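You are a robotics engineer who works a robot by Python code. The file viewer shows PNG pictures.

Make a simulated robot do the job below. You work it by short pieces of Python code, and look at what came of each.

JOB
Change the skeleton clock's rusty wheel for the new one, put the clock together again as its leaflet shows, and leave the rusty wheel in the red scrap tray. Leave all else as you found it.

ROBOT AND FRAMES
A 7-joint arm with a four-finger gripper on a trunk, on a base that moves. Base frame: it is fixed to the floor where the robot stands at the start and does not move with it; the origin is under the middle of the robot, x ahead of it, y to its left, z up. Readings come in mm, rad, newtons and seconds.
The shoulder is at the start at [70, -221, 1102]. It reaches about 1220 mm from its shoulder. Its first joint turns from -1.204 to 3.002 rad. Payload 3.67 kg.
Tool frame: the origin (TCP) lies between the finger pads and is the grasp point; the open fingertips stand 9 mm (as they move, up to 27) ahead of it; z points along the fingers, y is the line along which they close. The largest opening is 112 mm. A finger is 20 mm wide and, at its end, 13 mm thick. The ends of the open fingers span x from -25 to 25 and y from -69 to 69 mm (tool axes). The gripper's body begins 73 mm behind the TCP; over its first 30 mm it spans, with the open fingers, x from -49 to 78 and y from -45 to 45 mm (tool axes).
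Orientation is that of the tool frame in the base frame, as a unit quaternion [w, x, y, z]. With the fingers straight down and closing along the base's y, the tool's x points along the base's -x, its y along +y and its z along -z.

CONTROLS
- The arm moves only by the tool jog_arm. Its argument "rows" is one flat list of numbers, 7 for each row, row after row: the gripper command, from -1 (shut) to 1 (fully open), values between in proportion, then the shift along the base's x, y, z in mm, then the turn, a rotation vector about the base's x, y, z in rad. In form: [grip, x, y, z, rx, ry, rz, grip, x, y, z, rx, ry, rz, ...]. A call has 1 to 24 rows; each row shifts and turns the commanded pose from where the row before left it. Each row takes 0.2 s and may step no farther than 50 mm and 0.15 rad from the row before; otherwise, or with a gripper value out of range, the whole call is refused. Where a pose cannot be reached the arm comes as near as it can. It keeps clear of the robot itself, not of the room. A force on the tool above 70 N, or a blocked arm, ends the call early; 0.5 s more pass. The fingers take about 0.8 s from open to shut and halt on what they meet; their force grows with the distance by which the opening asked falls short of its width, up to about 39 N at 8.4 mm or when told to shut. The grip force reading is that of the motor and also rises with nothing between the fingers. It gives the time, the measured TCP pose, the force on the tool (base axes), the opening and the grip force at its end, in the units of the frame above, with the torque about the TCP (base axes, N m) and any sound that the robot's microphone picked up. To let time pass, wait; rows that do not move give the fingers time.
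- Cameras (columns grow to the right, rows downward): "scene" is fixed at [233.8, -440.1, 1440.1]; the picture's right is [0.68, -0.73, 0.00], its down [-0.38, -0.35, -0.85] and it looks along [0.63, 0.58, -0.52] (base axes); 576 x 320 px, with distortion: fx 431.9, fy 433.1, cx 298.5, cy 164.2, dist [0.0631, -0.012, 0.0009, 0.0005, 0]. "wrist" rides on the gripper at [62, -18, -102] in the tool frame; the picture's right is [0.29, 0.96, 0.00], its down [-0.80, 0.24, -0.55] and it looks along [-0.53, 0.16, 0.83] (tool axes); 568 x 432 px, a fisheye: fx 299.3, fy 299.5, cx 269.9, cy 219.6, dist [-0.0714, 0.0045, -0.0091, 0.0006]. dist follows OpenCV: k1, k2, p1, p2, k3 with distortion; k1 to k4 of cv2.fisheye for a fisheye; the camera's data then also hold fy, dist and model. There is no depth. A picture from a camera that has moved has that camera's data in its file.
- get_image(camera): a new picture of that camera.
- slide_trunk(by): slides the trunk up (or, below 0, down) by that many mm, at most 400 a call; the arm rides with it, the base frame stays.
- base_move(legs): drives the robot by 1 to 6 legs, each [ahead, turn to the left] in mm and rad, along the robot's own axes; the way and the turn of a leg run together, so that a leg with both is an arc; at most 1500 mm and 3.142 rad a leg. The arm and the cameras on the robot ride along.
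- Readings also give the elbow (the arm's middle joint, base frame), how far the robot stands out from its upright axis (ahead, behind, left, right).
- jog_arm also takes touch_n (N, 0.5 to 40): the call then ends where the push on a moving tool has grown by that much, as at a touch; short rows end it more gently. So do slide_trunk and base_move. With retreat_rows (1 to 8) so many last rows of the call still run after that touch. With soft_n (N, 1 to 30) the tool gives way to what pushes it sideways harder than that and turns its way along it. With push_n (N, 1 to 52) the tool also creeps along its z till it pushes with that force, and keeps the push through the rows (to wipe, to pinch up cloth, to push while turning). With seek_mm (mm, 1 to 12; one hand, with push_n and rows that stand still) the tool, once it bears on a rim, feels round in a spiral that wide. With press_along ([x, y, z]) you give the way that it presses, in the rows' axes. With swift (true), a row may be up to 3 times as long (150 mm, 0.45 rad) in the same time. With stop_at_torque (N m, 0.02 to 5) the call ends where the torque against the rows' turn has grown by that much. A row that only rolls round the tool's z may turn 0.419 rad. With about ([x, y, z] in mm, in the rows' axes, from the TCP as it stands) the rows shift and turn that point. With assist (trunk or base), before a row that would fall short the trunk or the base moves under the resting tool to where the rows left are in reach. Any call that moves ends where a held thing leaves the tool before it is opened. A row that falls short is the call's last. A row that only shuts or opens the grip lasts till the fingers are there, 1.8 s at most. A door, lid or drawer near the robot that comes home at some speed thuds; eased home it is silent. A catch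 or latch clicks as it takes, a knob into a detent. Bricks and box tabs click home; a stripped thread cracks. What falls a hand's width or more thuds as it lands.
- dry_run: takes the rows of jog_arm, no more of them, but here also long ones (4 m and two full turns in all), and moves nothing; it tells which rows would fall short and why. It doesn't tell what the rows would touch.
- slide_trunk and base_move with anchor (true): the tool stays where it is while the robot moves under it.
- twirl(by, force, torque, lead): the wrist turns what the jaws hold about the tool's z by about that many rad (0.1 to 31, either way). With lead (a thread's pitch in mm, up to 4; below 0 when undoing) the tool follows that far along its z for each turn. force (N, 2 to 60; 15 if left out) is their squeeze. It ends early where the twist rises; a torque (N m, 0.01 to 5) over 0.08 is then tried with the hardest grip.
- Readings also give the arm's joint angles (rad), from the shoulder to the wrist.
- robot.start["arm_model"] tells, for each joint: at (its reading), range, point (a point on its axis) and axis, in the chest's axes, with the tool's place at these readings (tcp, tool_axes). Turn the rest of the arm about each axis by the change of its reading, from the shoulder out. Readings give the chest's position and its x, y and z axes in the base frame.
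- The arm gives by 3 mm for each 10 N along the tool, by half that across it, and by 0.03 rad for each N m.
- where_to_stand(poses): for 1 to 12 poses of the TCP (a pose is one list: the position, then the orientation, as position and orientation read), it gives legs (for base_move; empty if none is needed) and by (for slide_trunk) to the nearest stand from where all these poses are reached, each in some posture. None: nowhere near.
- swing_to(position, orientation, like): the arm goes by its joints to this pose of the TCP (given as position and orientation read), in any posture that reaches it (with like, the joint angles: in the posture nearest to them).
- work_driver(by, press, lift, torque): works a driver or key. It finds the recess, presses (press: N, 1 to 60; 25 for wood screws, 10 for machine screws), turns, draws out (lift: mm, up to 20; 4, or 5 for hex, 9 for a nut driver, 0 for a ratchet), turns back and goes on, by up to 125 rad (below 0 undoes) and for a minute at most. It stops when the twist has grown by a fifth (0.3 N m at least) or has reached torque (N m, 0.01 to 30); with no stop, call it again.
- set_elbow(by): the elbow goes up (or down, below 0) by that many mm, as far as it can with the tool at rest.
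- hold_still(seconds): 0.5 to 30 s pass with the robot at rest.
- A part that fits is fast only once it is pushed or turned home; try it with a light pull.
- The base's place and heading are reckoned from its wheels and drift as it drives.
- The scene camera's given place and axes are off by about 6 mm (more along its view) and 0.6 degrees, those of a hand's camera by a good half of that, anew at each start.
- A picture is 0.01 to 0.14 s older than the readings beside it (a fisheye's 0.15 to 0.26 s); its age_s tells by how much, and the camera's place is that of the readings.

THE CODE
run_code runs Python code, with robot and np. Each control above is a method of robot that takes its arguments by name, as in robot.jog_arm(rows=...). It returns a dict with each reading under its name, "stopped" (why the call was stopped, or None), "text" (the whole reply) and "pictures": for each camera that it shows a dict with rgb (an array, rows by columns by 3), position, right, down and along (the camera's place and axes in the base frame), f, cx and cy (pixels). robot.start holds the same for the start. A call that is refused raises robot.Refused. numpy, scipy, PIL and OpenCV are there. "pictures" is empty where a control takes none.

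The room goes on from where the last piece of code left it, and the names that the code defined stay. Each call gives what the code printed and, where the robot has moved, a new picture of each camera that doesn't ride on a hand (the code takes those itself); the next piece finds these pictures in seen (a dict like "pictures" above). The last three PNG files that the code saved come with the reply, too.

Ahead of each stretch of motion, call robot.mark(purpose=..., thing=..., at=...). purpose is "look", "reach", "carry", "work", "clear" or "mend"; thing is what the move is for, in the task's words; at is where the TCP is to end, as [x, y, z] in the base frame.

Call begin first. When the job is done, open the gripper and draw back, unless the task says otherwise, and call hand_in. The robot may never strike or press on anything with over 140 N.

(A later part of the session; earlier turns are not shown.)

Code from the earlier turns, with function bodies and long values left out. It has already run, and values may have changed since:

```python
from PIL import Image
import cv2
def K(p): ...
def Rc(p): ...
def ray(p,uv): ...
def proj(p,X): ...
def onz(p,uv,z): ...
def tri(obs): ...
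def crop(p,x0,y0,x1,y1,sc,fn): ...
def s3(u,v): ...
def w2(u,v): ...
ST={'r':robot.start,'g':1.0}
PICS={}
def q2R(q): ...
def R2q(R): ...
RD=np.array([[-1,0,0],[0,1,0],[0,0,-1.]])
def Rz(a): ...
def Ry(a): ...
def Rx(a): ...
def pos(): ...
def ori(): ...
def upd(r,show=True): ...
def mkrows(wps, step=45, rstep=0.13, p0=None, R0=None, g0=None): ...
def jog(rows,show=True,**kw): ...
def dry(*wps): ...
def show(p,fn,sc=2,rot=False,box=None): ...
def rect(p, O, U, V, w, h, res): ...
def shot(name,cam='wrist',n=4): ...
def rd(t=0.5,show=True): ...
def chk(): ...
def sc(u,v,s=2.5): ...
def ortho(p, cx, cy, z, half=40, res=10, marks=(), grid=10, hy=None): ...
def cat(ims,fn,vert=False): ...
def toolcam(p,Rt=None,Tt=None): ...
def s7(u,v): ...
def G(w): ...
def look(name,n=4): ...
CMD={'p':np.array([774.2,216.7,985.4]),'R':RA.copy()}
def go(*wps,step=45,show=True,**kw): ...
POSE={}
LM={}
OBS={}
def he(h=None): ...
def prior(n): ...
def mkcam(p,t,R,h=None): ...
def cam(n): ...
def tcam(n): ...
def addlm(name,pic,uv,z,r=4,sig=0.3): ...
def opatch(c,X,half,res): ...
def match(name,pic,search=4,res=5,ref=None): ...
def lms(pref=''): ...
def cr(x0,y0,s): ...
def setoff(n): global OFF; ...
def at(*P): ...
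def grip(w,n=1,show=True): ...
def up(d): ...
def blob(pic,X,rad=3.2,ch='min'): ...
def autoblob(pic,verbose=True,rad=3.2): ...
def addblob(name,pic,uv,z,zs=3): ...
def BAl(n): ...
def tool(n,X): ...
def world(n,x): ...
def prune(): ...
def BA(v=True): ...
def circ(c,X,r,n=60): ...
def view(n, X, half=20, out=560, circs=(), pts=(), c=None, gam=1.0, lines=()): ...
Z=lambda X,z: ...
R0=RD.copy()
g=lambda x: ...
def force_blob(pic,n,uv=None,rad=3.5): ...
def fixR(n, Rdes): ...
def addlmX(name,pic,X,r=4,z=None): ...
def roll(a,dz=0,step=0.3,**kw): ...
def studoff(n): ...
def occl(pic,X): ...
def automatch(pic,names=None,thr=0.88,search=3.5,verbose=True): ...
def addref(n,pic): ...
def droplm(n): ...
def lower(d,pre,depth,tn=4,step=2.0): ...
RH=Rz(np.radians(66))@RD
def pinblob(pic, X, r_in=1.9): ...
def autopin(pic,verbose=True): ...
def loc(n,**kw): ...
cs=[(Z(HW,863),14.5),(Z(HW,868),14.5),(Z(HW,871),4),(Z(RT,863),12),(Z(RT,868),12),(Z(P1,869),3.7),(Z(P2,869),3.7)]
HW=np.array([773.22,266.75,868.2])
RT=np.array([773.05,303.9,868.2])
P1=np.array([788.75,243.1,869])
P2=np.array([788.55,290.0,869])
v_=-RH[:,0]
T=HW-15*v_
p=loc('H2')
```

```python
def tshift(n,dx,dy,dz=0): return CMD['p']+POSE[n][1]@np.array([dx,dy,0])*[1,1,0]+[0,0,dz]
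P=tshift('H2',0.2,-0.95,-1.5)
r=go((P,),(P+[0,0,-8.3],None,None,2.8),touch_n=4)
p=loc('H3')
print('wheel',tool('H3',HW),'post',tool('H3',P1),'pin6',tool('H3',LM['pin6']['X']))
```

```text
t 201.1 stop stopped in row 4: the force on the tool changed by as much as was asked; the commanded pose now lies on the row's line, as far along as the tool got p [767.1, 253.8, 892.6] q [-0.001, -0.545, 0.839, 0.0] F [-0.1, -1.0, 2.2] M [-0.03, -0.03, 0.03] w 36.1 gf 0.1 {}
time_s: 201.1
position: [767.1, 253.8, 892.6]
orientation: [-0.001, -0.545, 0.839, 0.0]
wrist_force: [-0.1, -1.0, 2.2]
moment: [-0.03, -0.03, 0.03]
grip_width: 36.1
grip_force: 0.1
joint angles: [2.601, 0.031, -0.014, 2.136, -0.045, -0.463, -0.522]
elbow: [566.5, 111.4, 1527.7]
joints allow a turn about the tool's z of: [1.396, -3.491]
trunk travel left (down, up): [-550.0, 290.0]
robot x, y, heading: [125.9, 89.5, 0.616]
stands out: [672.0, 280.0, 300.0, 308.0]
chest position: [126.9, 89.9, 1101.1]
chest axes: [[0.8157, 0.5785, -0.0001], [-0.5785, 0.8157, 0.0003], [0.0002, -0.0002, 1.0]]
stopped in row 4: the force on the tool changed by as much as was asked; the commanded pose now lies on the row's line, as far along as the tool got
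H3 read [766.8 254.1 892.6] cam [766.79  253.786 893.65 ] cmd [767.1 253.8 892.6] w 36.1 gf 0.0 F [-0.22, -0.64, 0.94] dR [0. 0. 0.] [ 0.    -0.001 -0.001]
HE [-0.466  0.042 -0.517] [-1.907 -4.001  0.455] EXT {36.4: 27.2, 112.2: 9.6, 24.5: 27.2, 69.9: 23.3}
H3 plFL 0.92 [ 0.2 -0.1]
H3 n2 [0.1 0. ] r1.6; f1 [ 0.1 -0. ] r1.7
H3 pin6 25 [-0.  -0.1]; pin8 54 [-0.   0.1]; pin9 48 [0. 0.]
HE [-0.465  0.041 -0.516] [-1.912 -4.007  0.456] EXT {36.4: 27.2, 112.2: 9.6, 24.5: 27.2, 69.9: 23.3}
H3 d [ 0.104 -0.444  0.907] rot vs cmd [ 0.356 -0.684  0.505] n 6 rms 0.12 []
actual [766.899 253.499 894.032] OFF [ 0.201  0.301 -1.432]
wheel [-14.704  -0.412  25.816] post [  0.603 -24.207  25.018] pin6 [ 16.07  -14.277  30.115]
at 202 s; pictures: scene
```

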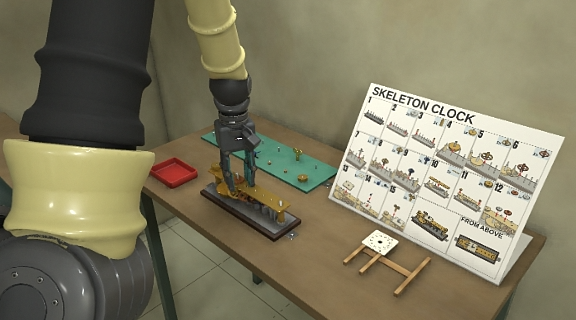

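```python
P=tshift('H3',0.65,-0.35,0.2)
r=go((P,),(P+[0,0,-2.0],None,None,1.0),touch_n=4)
p=loc('H4')
print('wheel',tool('H4',HW),'post',tool('H4',P1),'pin6',tool('H4',LM['pin6']['X']),ST['r']['moment'])
show(p,'w1.png',6,box=(170,80,350,260))
```

```text
t 202.9 stop stopped in row 3: the force on the tool changed by as much as was asked; the commanded pose now lies on the row's line, as far along as the tool got p [767.2, 254.0, 892.6] q [-0.001, -0.545, 0.839, 0.0] F [1.1, -0.5, 1.4] M [0.04, 0.04, -0.03] w 36.1 gf 0.1 {}
time_s: 202.9
position: [767.2, 254.0, 892.6]
orientation: [-0.001, -0.545, 0.839, 0.0]
wrist_force: [1.1, -0.5, 1.4]
moment: [0.04, 0.04, -0.03]
grip_width: 36.1
grip_force: 0.1
joint angles: [2.599, 0.031, -0.014, 2.136, -0.045, -0.463, -0.522]
elbow: [565.7, 110.4, 1527.7]
joints allow a turn about the tool's z of: [1.396, -3.491]
trunk travel left (down, up): [-550.0, 290.0]
robot x, y, heading: [125.9, 89.5, 0.616]
stands out: [672.0, 280.0, 300.0, 308.0]
chest position: [126.8, 90.0, 1101.1]
chest axes: [[0.8157, 0.5785, -0.0001], [-0.5785, 0.8157, 0.0002], [0.0002, -0.0001, 1.0]]
stopped in row 3: the force on the tool changed by as much as was asked; the commanded pose now lies on the row's line, as far along as the tool got
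H4 read [767.2 254.  892.6] cam [767.201 253.598 893.661] cmd [767.2 254.  892.6] w 36.1 gf 0.1 F [-0.2, 0.62, 1.05] dR [0. 0. 0.] [ 0.001 -0.001 -0.001]
HE [-0.452  0.051 -0.525] [-1.835 -4.074  0.468] EXT {36.4: 27.2, 112.2: 9.6, 24.5: 27.2, 69.9: 23.3}
H4 screwM 0.90 [0.1 0.5]; plFL 0.93 [0.1 0. ]
H4 n2 [0. 0.] r1.4; f1 [ 0.  -0.1] r1.6
H4 pin6 18 [-0.  -0.1]; pin8 48 [-0.   0.2]; pin9 47 [0. 0.]
HE [-0.451  0.05  -0.525] [-1.839 -4.08   0.47 ] EXT {36.4: 27.2, 112.2: 9.6, 24.5: 27.2, 69.9: 23.3}
H4 d [ 0.056 -0.36   0.904] rot vs cmd [ 0.24  -0.816  0.414] n 6 rms 0.14 []
actual [767.257 253.439 894.035] OFF [-0.057  0.561 -1.435]
wheel [-14.615  -0.055  25.819] post [  0.69  -23.851  25.025] pin6 [ 16.151 -13.917  30.166] [0.04, -0.02, 0.0]
at 203 s; pictures: scene, w1.png
```

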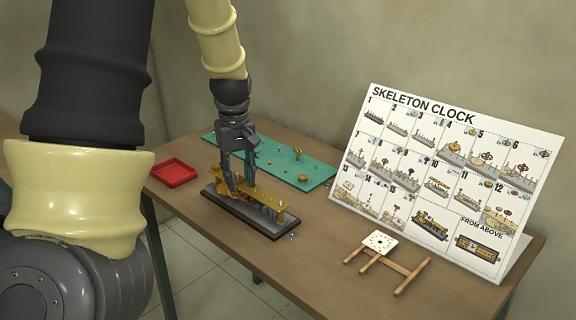

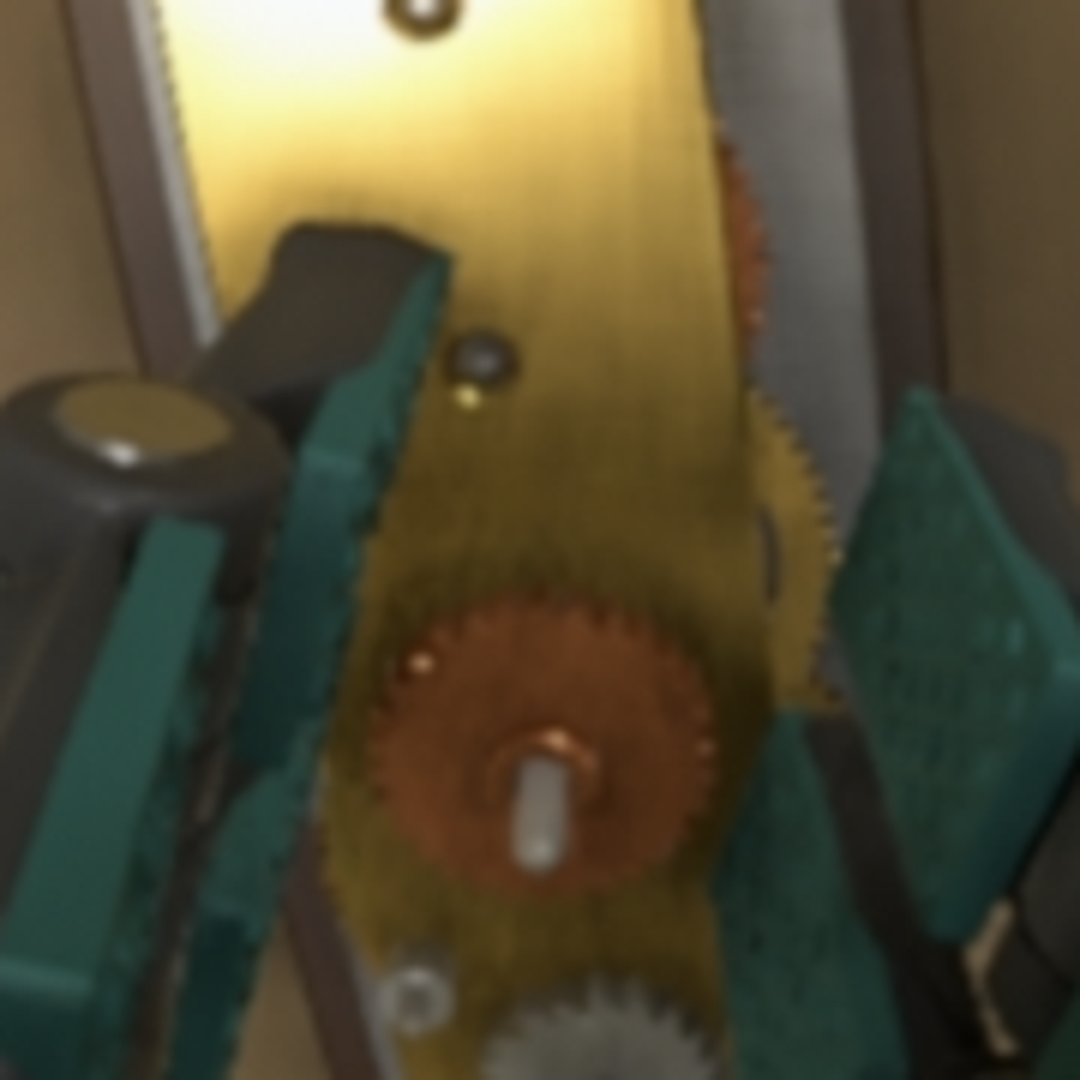

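```python
grip(24)
p=loc('H5'); print('wheel',tool('H5',HW))
robot.mark(purpose='carry',thing='copper hour wheel',at=[937,326,840])
r=go((up(6),None,None,2),touch_n=12)
p=loc('H6')
cat([Image.fromarray(PICS[n]['rgb']).crop((200,130,340,260)).resize((840,780),Image.BICUBIC) for n in ['H5','H6']],'w1.png')
```

```text
t 204.2 stop None p [767.1, 253.3, 892.6] q [-0.001, -0.545, 0.839, 0.0] F [-0.3, -0.9, 0.5] M [-0.01, 0.03, 0.02] w 27.8 gf 13.7 {}
H5 read [767.1 253.3 892.7] cam [768.481 252.837 893.215] cmd [767.2 254.  892.6] w 27.8 gf 13.2 F [-0.74, -0.42, 0.82] dR [0. 0. 0.] [-0.    -0.001  0.   ]
HE [-0.438  0.059 -0.527] [-1.802 -4.167  0.505] EXT {36.4: 27.2, 112.2: 9.6, 24.5: 27.2, 69.9: 23.3}
H5 
H5 n2 [ 0. -0.] r1.4; f1 [ 0.1 -0. ] r1.6
H5 pin8 49 [-0.   0.1]; pin9 46 [ 0. -0.]
HE [-0.434  0.062 -0.522] [-1.782 -4.199  0.506] EXT {36.4: 27.2, 112.2: 9.6, 24.5: 27.2, 69.9: 23.3}
H5 d [-0.607 -0.345  0.585] rot vs cmd [ 0.096 -1.568  0.654] n 4 rms 0.08 []
actual [767.183 252.724 893.543] OFF [ 0.017  1.276 -0.943]
wheel [-15.293   0.184  25.328]
t 205.8 stop None p [767.5, 252.5, 899.2] q [-0.001, -0.545, 0.839, 0.0] F [0.4, -2.2, -0.3] M [-0.03, 0.0, -0.03] w 27.8 gf 13.1 {}
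H6 read [767.5 252.5 899.2] cam [767.431 254.41  900.486] cmd [767.2 254.  898.6] w 27.8 gf 13.0 F [0.64, -1.79, -0.49] dR [0. 0. 0.] [ 0.001 -0.002 -0.002]
HE [-0.438  0.061 -0.517] [-1.791 -4.174  0.499] EXT {36.4: 27.2, 112.2: 9.6, 24.5: 27.2, 69.9: 23.3}
H6 screwM 0.92 [0.2 0.6]
H6 n2 [-0.1  0. ] r1.4; f1 [ 0.1 -0.2] r1.5
H6 pin8 49 [0. 0.]; pin9 45 [0. 0.]
HE [-0.438  0.06  -0.518] [-1.8   -4.172  0.499] EXT {36.4: 27.2, 112.2: 9.6, 24.5: 27.2, 69.9: 23.3}
H6 d [-0.682 -0.267 -0.09 ] rot vs cmd [ 0.344 -1.201 -0.231] n 4 rms 0.10 []
actual [766.783 253.188 899.753] OFF [ 0.417  0.812 -1.153]
at 206 s; pictures: scene, w1.png
```

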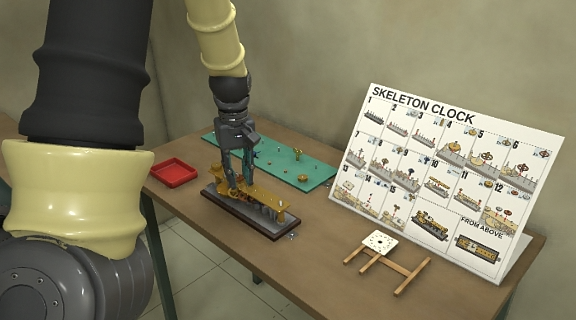

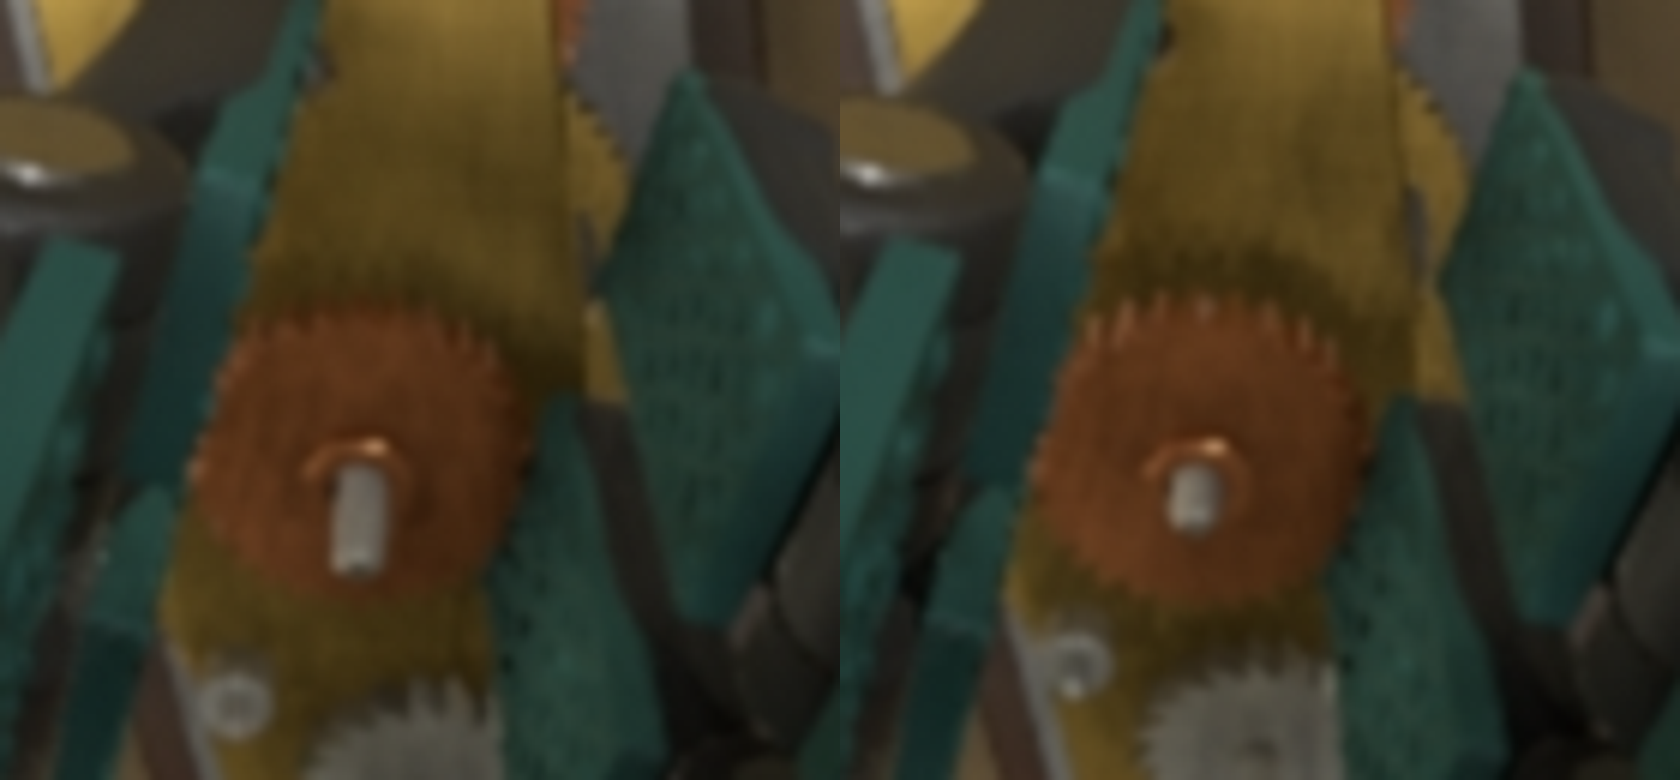

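```python
r=go((up(17),None,None,3.5),touch_n=12)
n3=LM['n3']['X']; OFF=np.zeros(3)
go((up(8),),(at(860,300,920),Rz(0.55)@RD),(at(n3[0]-15.3,n3[1],872),R0),step=25)
p=loc('H7'); show(p,'w1.png',2.5)
hb=world('H7',[-15.3,0,30.8]); print(hb,LM['n3']['X']-hb)
cat([ortho(tcam_flip if False else cam('H7'),hb[0],hb[1],hb[2]+5.5,20,18,marks=[(hb[0],hb[1],14.3)])],'w2.png')
```

```text
t 207.7 stop None p [767.5, 253.5, 917.1] q [-0.001, -0.545, 0.839, 0.0] F [0.3, 0.7, 0.0] M [0.02, 0.01, -0.01] w 27.8 gf 13.1 {}
t 210.5 stop None p [926.3, 338.8, 872.6] q [0.003, 0.0, 1.0, -0.001] F [0.2, -0.6, -0.4] M [0.0, 0.02, -0.03] w 27.8 gf 13.1 {}
H7 read [926.5 338.8 872.1] cam [928.853 337.991 873.186] cmd [927.345 338.879 872.   ] w 27.8 gf 13.0 F [0.42, 0.04, -0.34] dR [-0.002 -0.004  0.   ] [-0.003 -0.004  0.002]
HE [-0.484  0.107 -0.481] [-1.515 -3.758  0.619] EXT {36.4: 27.3, 112.2: 9.7, 24.5: 27.3, 69.9: 23.4}
H7 matFR 0.90 [0.1 0. ]
H7 f3 [-0.2  0.2] r1.4; n2 [0.2 0.1] r1.3; n3 [-0.2 -1. ] r1.1; n5 [0.1 0.1] r1.5; f1 [-0.1 -0.1] r1.4; n6 [0.1 0.1] r1.5; n7 [-0.1 -0. ] r2.0
H7 
HE [-0.484  0.107 -0.481] [-1.511 -3.759  0.619] EXT {36.4: 27.3, 112.2: 9.7, 24.5: 27.3, 69.9: 23.4}
H7 d [-0.     0.466 -0.277] rot vs cmd [-3.068 -3.533  1.702] n 8 rms 0.27 [('n3', [0.2, 1.0])]
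actual [927.676 338.861 872.366] OFF [-0.331  0.017 -0.366]
[943.085 338.793 841.621] [ -0.412   0.019 -26.084]
at 211 s; pictures: scene, w1.png, w2.png
```

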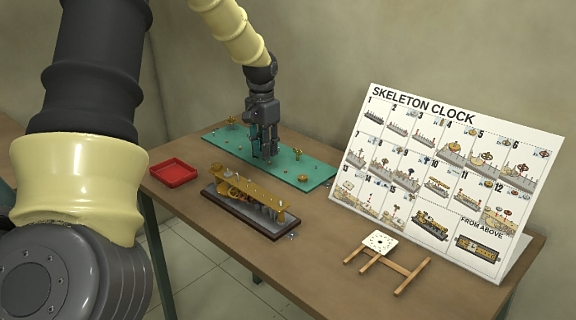

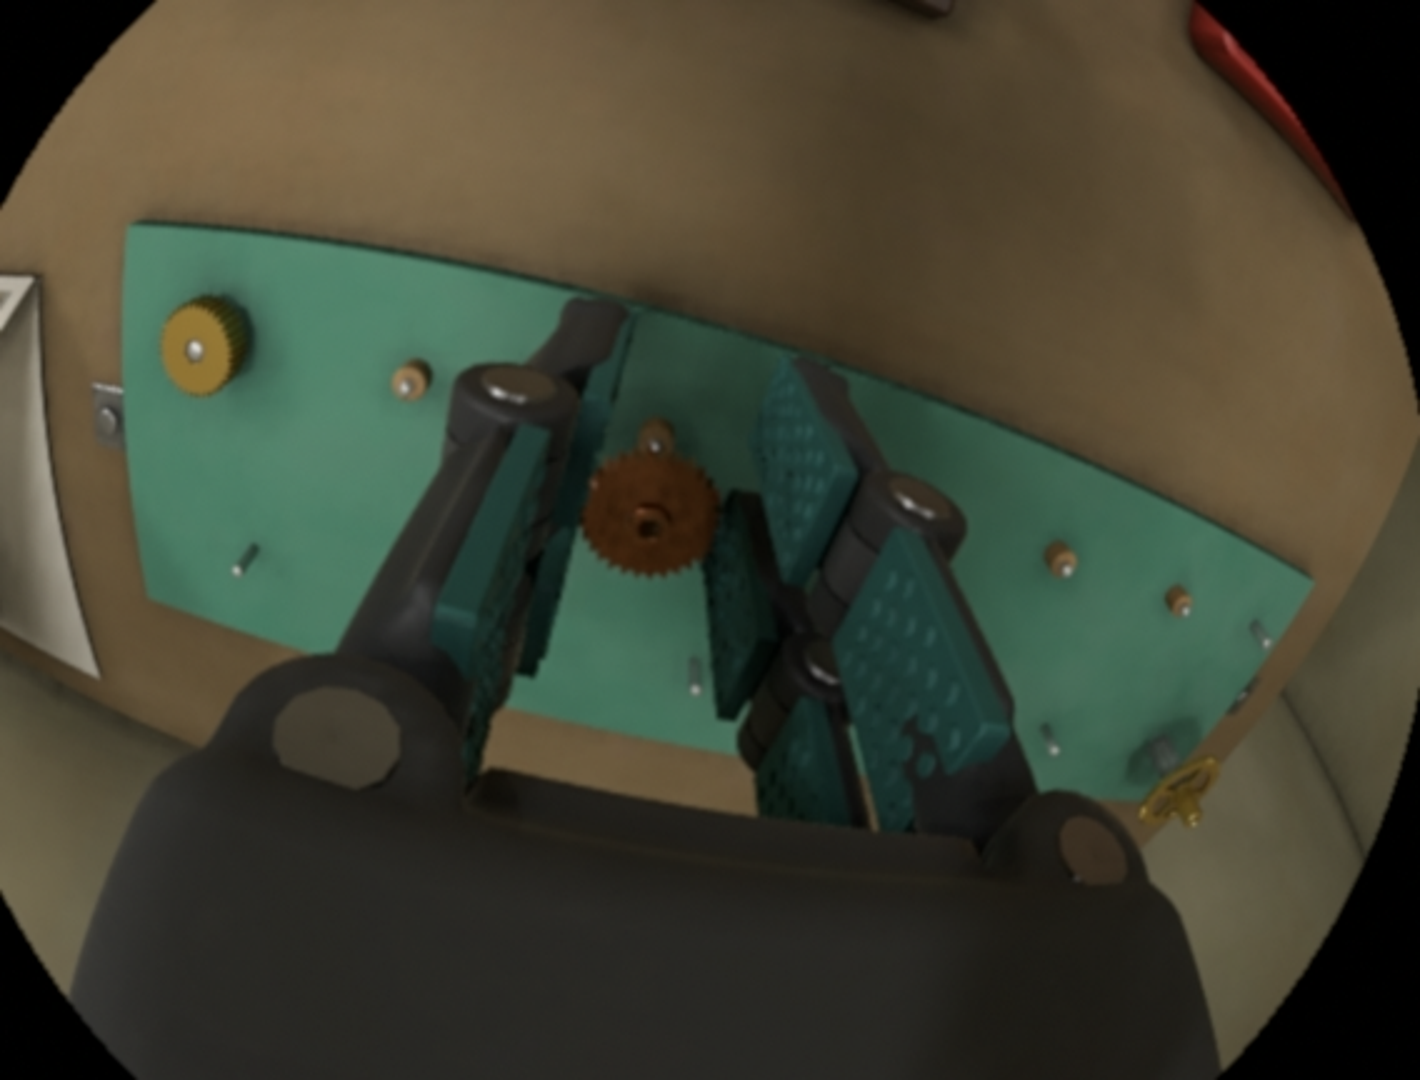

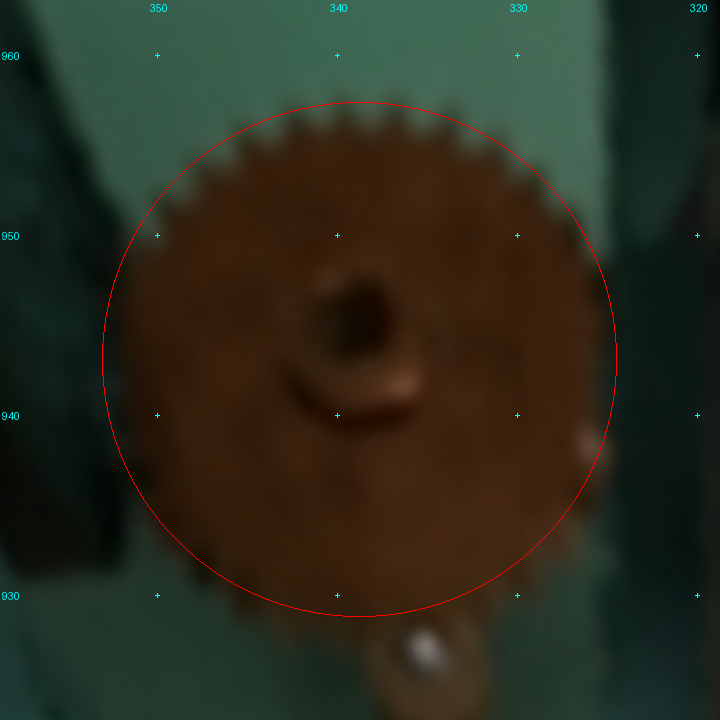

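```python
import io,contextlib
_loc=loc
def loc(n,**kw):
    buf=io.StringIO()
    with contextlib.redirect_stdout(buf): p=_loc(n,**kw)
    L=buf.getvalue().split('\n')
    for l in L:
        if l.startswith(n+' d [') or l.startswith('actual') or l.startswith('no land'): print(l)
        elif l.startswith(n+' read'): print(n,l[l.index(' w '):l.index(' dR')])
    print('   seen',[k[1] for k in OBS if k[0]==n])
    return p
def go(*wps,step=45,show=True,**kw):
    rows=mkrows(wps,step,p0=CMD['p'],R0=CMD['R'])
    r=jog(rows,show,**kw)
    if r['stopped']: CMD['p']=pos(); CMD['R']=ori()
    else:
        CMD['p']=np.array(wps[-1][0],float)
        for wp in wps:
            if len(wp)>1 and wp[1] is not None: CMD['R']=wp[1].copy()
    return r
def upd(r,show=True):
    if 'position' in r: ST['r']=r
    if show: print('t',r.get('time_s'),'stop',(r.get('stopped') or '')[:70],'p',r.get('position'),'F',r.get('wrist_force'),'M',r.get('moment'),'w',r.get('grip_width'),'gf',r.get('grip_force'),r.get('heard') or '')
    return r
del OBS[('H7','n3')]; LM['n3']['on']=False; BA(False)
HB=[-15.1,0,30.8]
d=LM['n3']['X']-world('H7',HB); print(d)
go((CMD['p']+d+[0,0,3],),step=12)
p=loc('H8'); d=LM['n3']['X']-world('H8',HB); print(d)
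r=lower(d,1.0,9,tn=4,step=1.5)
p=loc('H9'); print(world('H9',HB),LM['n3']['X']); show(p,'w1.png',6,box=(200,130,340,260))
```

```text
HE [-0.464  0.096 -0.485] [-1.579 -3.921  0.594] EXT {36.4: 27.3, 112.2: 9.7, 24.5: 27.3, 69.9: 23.4}
[ -0.151   0.135 -25.914]
t 211.8 stop  p [927.2, 339.2, 848.7] F [0.3, 0.4, -1.3] M [0.01, -0.02, -0.01] w 27.8 gf 13.3 
H8  w 27.8 gf 13.6 F [-0.05, 0.5, -0.02]
H8 d [ 0.343 -0.045 -0.311] rot vs cmd [-2.423 -3.935  1.536] n 7 rms 0.09 []
actual [927.831 339.15  849.055] OFF [-0.637 -0.137  0.031]
   seen ['matFR', 'f3', 'n2', 'n5', 'f1', 'n6', 'n7']
[-0.37  -0.247 -2.744]
t 213.7 stop stopped in row 5: the force on the tool changed by as much as was aske p [925.8, 337.9, 845.8] F [0.8, -0.3, 1.1] M [0.02, -0.02, -0.02] w 27.8 gf 13.0 
H9  w 27.8 gf 13.1 F [-0.02, 0.51, -0.26]
H9 d [ 0.653  0.754 -0.399] rot vs cmd [-0.135  0.837  1.835] n 7 rms 0.10 []
actual [926.922 338.273 845.934] OFF [-1.122 -0.373 -0.134]
   seen ['matFR', 'f3', 'n2', 'n5', 'f1', 'n6', 'n7']
[942.181 338.235 815.213] [942.662 338.814 815.54 ]
at 214 s; pictures: scene, w1.png
```

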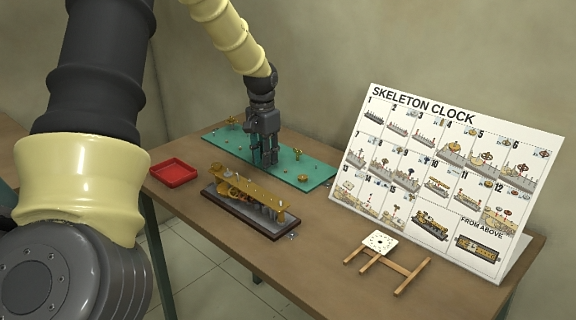

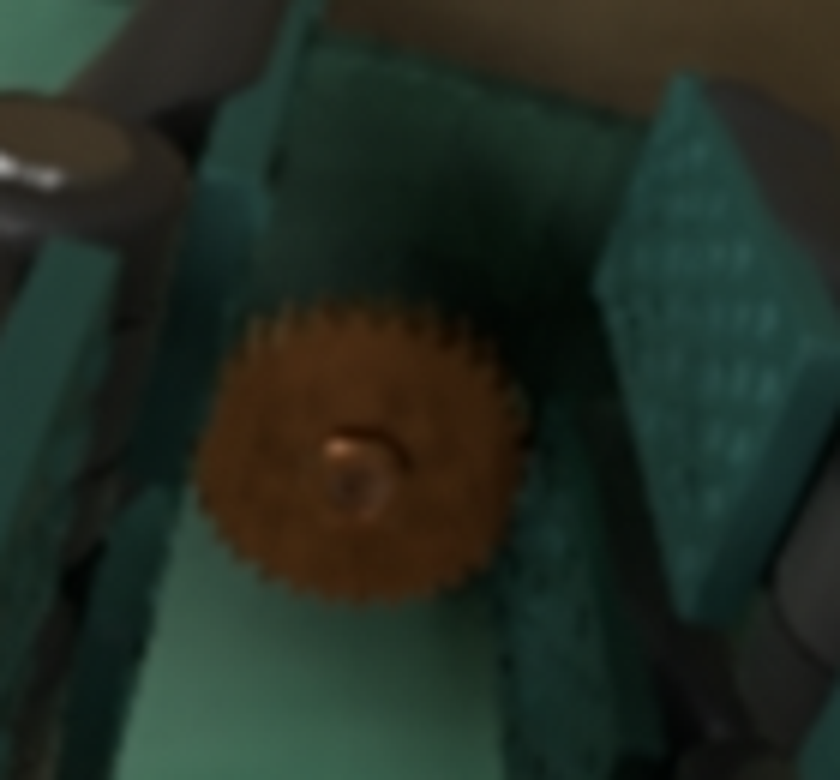

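```python
P=CMD['p']+[0.55,0.6,0.2]
r=go((P,),(P+[0,0,-7.5],None,None,1.25),touch_n=5)
p=loc('H10'); print(world('H10',HB),LM['n3']['X']); show(p,'w1.png',6,box=(200,130,340,260))
```

```text
t 216.3 stop stopped in row 7: the force on the tool changed by as much as was aske p [927.0, 339.3, 842.9] F [-1.3, 0.4, 0.3] M [0.02, -0.02, 0.03] w 27.8 gf 13.2 
H10  w 27.8 gf 13.0 F [-0.27, 0.62, 0.94]
H10 d [ 0.188  0.335 -0.787] rot vs cmd [-0.672  0.664  1.197] n 6 rms 0.07 []
actual [927.783 339.026 842.288] OFF [-0.783  0.274  0.612]
   seen ['f3', 'n2', 'n5', 'f1', 'n6', 'n7']
[942.986 338.962 811.539] [942.66  338.792 815.546]
at 217 s; pictures: scene, w1.png
```

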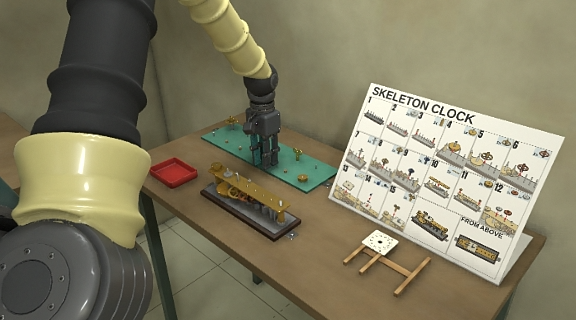

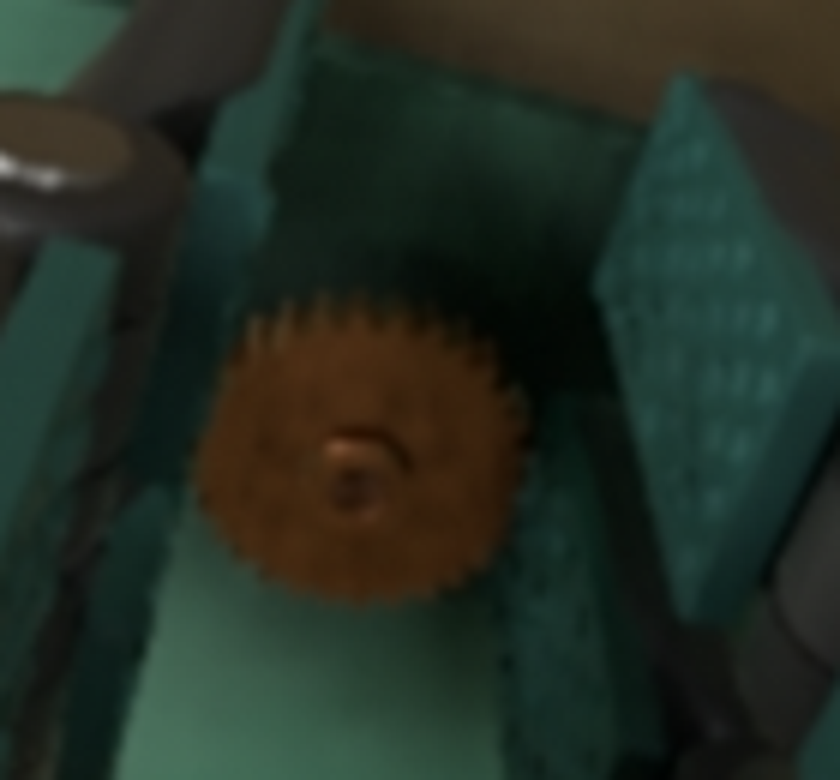

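```python
robot.mark(purpose='clear',thing='copper hour wheel',at=[928,339,865])
grip(38)
p=loc('H11')
robot.mark(purpose='reach',thing='ratchet wheel',at=[757,304,892])
go((up(22),None,None,25),(at(860,325,915),None,G(30)),(at(757,304,918),),step=35)
p=loc('R1'); show(p,'w1.png',2.5)
cat([ortho(cam('R1'),773,304,868.3,20,18,marks=[(RT[0],RT[1],12)]),ortho(cam('H1'),773,304,868.3,20,18,marks=[(RT[0],RT[1],12)])],'w2.png')
print(tool('R1',RT))
```

```text
t 217.3 stop  p [927.3, 339.1, 842.5] F [0.2, 0.0, -1.2] M [0.01, 0.01, 0.0] w 38.0 gf 0.0 
H11  w 38.0 gf 0.1 F [-0.09, -0.32, 0.16]
H11 d [ 0.109  0.357 -0.754] rot vs cmd [-0.601  0.78   0.685] n 5 rms 0.07 []
actual [927.992 338.947 841.96 ] OFF [-0.992  0.353  0.94 ]
   seen ['f3', 'n5', 'f1', 'n6', 'n7']
t 219.9 stop  p [754.3, 304.3, 916.6] F [0.4, -0.4, -0.5] M [0.03, -0.01, 0.0] w 29.8 gf 0.0 
R1  w 29.8 gf 0.1 F [-0.38, 0.48, -0.03]
R1 d [0.145 0.901 0.634] rot vs cmd [0.676 0.793 2.348] n 6 rms 0.10 []
actual [755.658 305.182 917.123] OFF [ 0.35  -0.829  1.817]
   seen ['plNR', 'plNL', 'pin6', 'pin8', 'pin9', 'pin7']
[-17.232  -1.258  48.98 ]
at 220 s; pictures: scene, w1.png, w2.png
```

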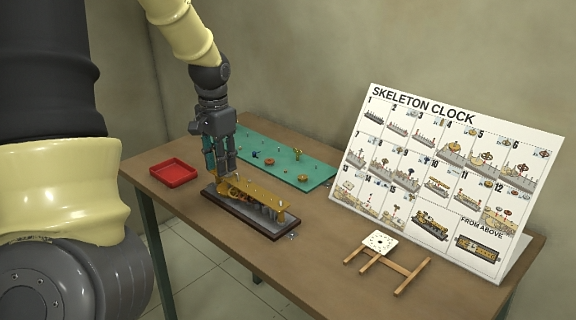

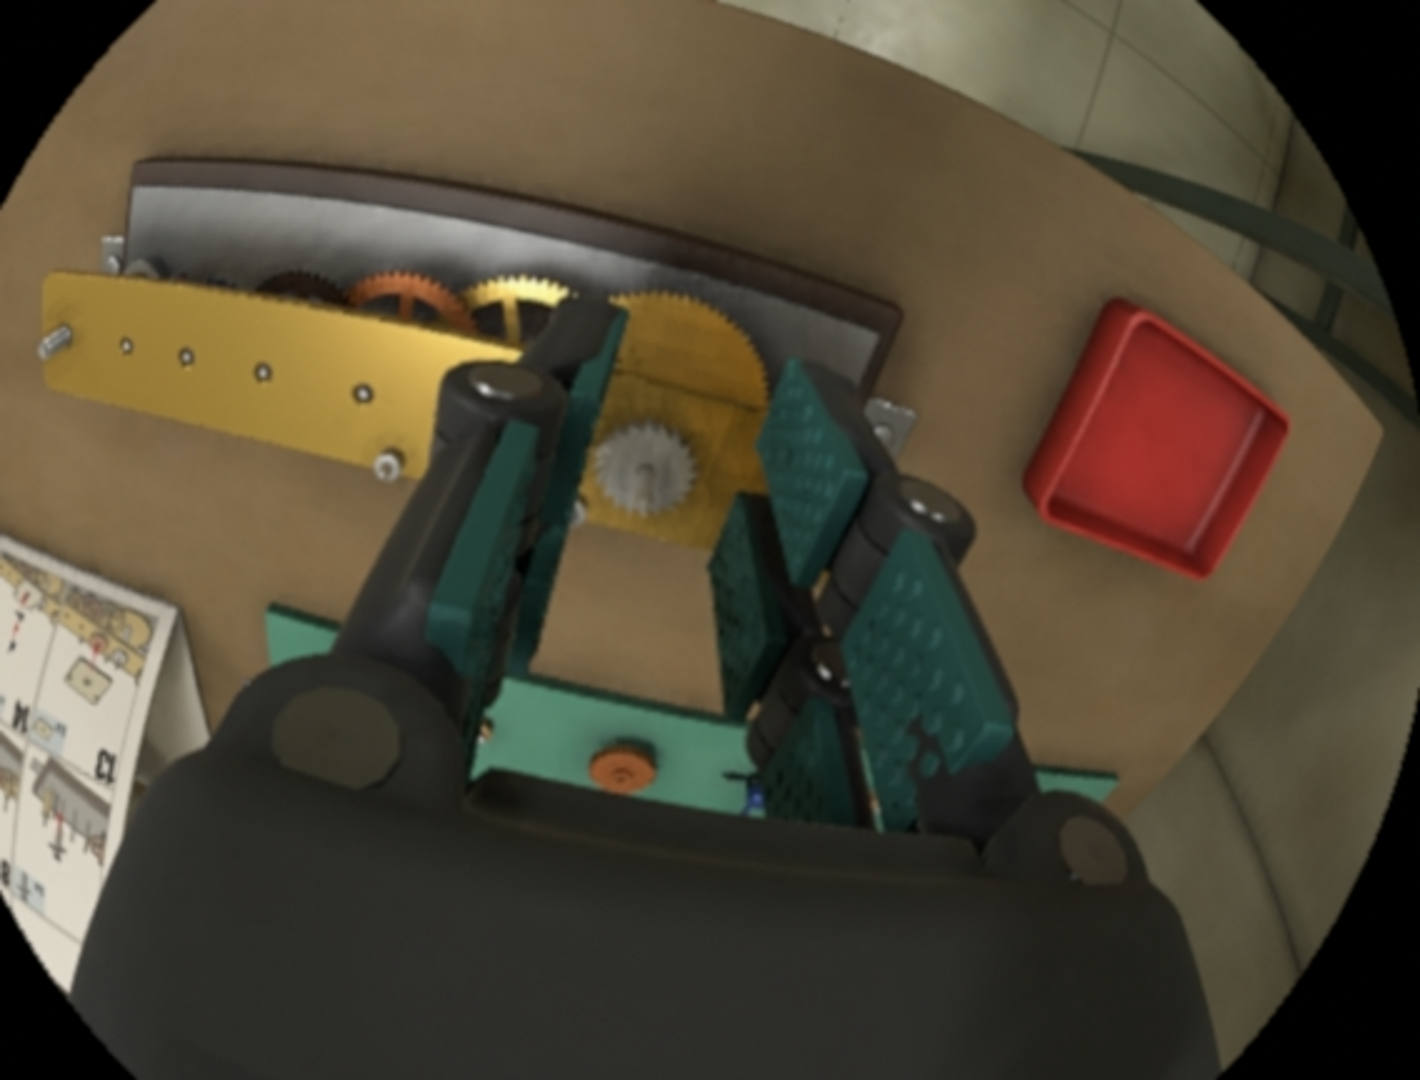

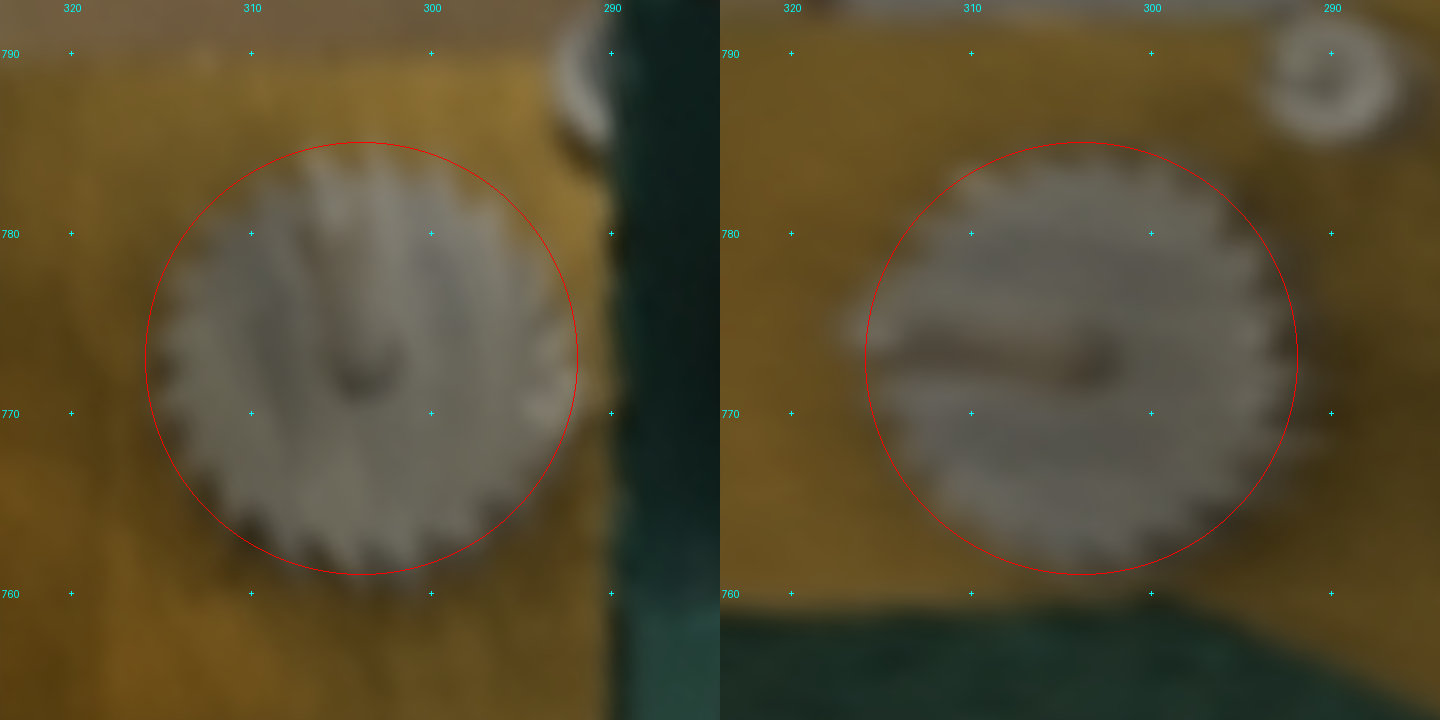

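```python
P=tshift('R1',-1.4,-1.2,-11)
r=go((P,None,G(29),12),(P+[0,0,-14.2],None,None,4.8),touch_n=4)
p=loc('R2'); print(tool('R2',RT),tool('R2',P2)); show(p,'w1.png',6,box=(200,130,340,260))
```

```text
t 222.2 stop stopped in row 4: the force on the tool changed by as much as was aske p [757.7, 302.1, 894.3] F [-0.6, 0.4, 1.6] M [0.01, 0.02, 0.03] w 29.3 gf 0.0 
R2  w 29.3 gf 0.2 F [-0.72, 0.07, 0.81]
R2 d [-0.088  1.144 -0.419] rot vs cmd [-0.652 -0.307 -2.393] n 6 rms 0.10 []
actual [757.301 302.546 893.656] OFF [ 0.399 -0.446  0.644]
   seen ['plNR', 'plNL', 'pin6', 'pin8', 'pin9', 'pin7']
[-15.693   1.345  25.491] [-31.172 -12.58   24.736]
at 223 s; pictures: scene, w1.png
```

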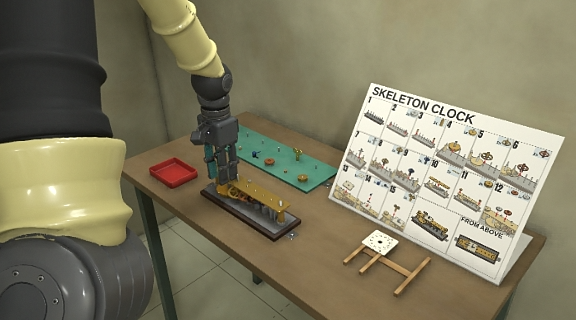

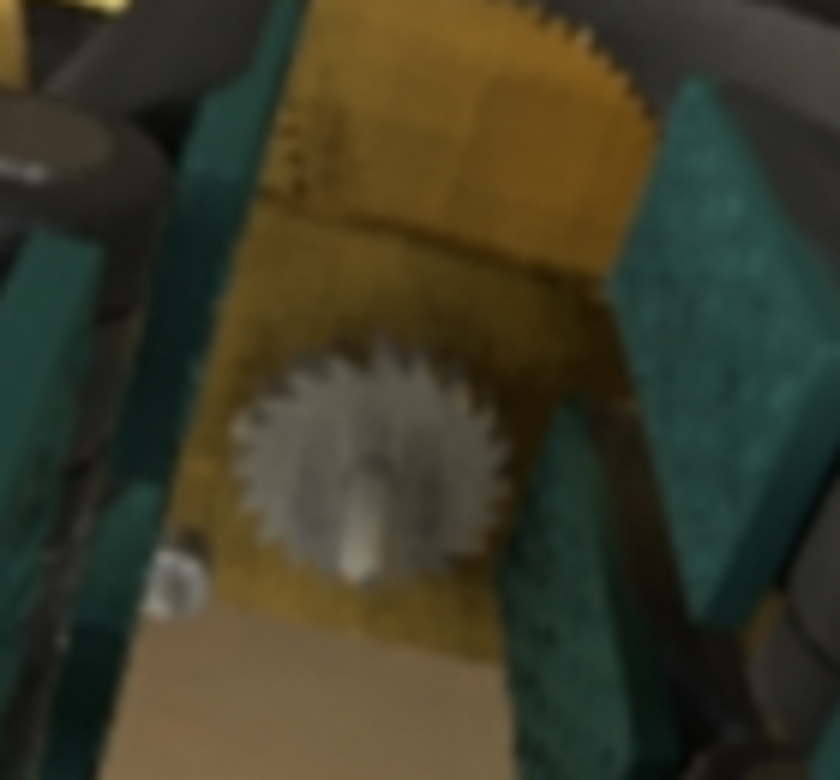

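```python
go((tshift('R2',0,1.1,0.5),None,G(26)))
grip(19)
p=loc('R3'); print(tool('R3',RT))
robot.mark(purpose='carry',thing='ratchet wheel',at=[927,466,842])
r=go((up(6),None,None,2),(up(24),None,None,3.5),touch_n=12)
p=loc('R4')
cat([Image.fromarray(PICS[n]['rgb']).crop((200,130,340,260)).resize((840,780),Image.BICUBIC) for n in ['R3','R4']],'w1.png')
```

```text
t 223.3 stop  p [756.0, 302.9, 893.4] F [-0.4, 0.0, -0.2] M [-0.02, 0.0, 0.01] w 26.2 gf 0.1 
t 224.2 stop  p [756.0, 303.3, 893.1] F [0.6, -0.1, 1.5] M [-0.01, -0.04, -0.01] w 23.3 gf 15.0 
R3  w 23.3 gf 15.1 F [0.68, -0.7, 0.8]
R3 d [0.269 0.663 0.02 ] rot vs cmd [-1.221 -0.178 -2.463] n 6 rms 0.09 []
actual [757.568 304.257 894.045] OFF [ 0.13  -1.057  0.755]
   seen ['plNR', 'plNL', 'pin6', 'pin8', 'pin9', 'pin7']
[-15.425  -0.35   25.879]
t 226.9 stop  p [758.9, 304.5, 918.6] F [0.1, 0.8, 0.2] M [0.02, 0.01, -0.03] w 23.3 gf 15.1 
R4  w 23.3 gf 14.8 F [-0.1, 0.21, -0.05]
R4 d [0.183 0.272 0.676] rot vs cmd [-1.085 -0.017 -2.89 ] n 6 rms 0.05 []
actual [758.591 304.57  918.666] OFF [-0.892 -1.37   0.134]
   seen ['plNR', 'plNL', 'pin6', 'pin8', 'pin9', 'pin7']
at 227 s; pictures: scene, w1.png
```

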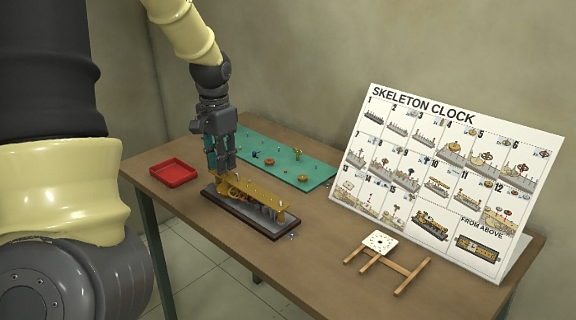

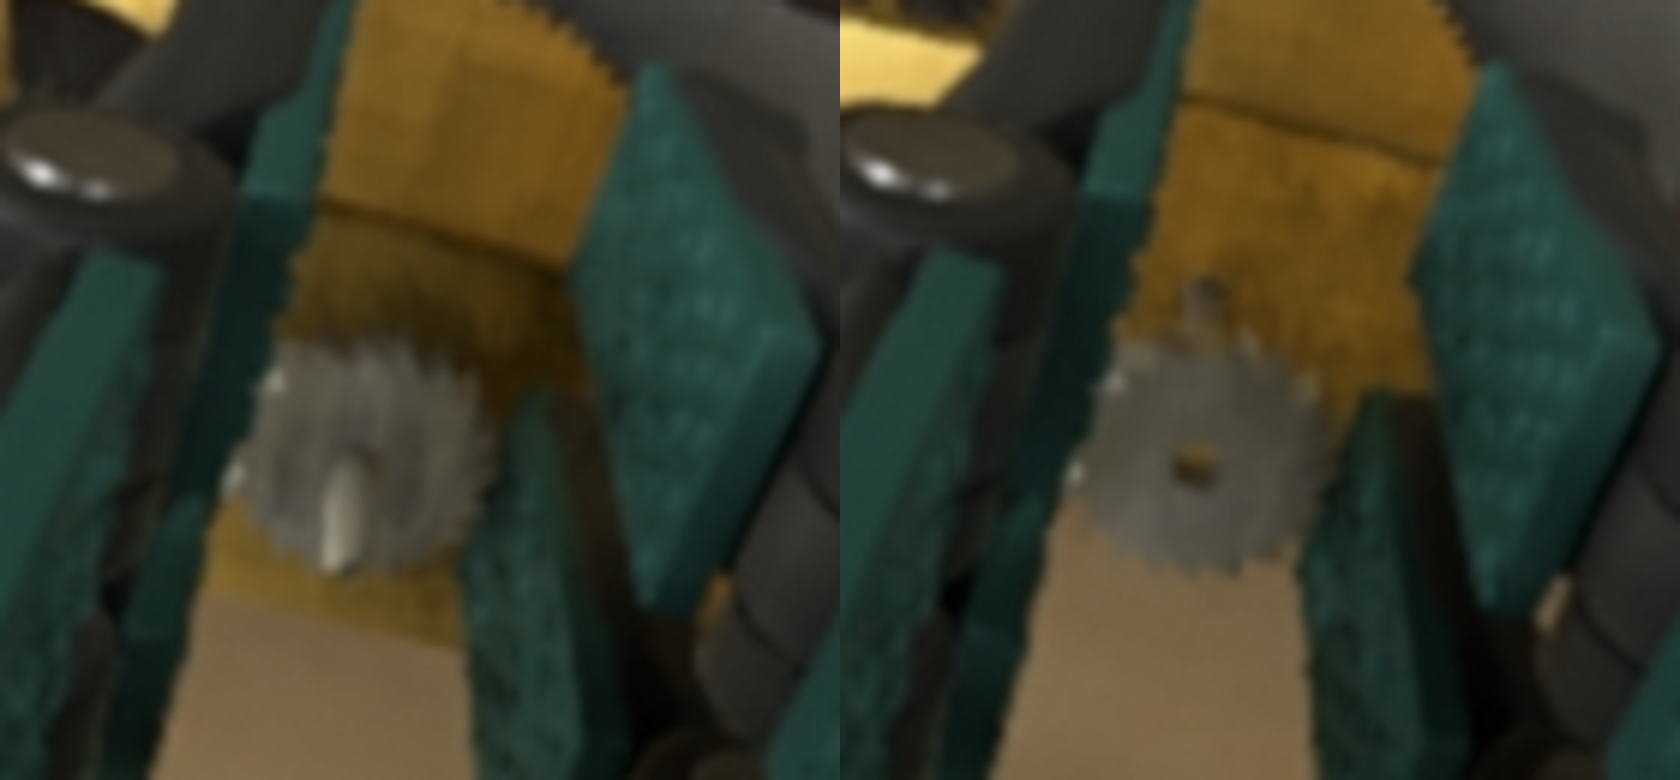

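```python
n2=LM['n2']['X']; OFF=np.array([-0.6,0,0])
robot.mark(purpose='carry',thing='ratchet wheel',at=[927,276,842])
go((at(850,290,915),),(at(n2[0]-15.3,n2[1],868),),step=25)
LM['n2']['on']=False
p=loc('R5')
RB=[-15.3,0,30.8]
hb=world('R5',RB); d=LM['n2']['X']-hb; print(hb,d)
tp=world('R5',[-15.3,0,25.8])
cat([ortho(cam('R5'),tp[0],tp[1],tp[2],20,18,marks=[(tp[0],tp[1],11.7),(tp[0],tp[1],2.3)]),ortho(cam('R5'),n2[0],n2[1],811.5,20,18,marks=[(n2[0],n2[1],4)])],'w2.png')
```

```text
t 229.5 stop  p [925.9, 275.8, 866.4] F [-0.2, -0.6, -0.6] M [0.02, 0.02, -0.01] w 23.3 gf 14.8 
R5  w 23.3 gf 15.8 F [-0.14, 0.02, -0.34]
R5 d [ 0.133 -0.195 -0.299] rot vs cmd [-0.258 -0.904 -1.521] n 5 rms 0.11 []
actual [926.873 275.779 866.237] OFF [ 0.098 -0.017  1.763]
   seen ['plFL', 'n5', 'f5', 'n6', 'n7']
[942.262 275.809 835.481] [  0.603  -0.013 -19.771]
at 230 s; pictures: scene, w2.png
```

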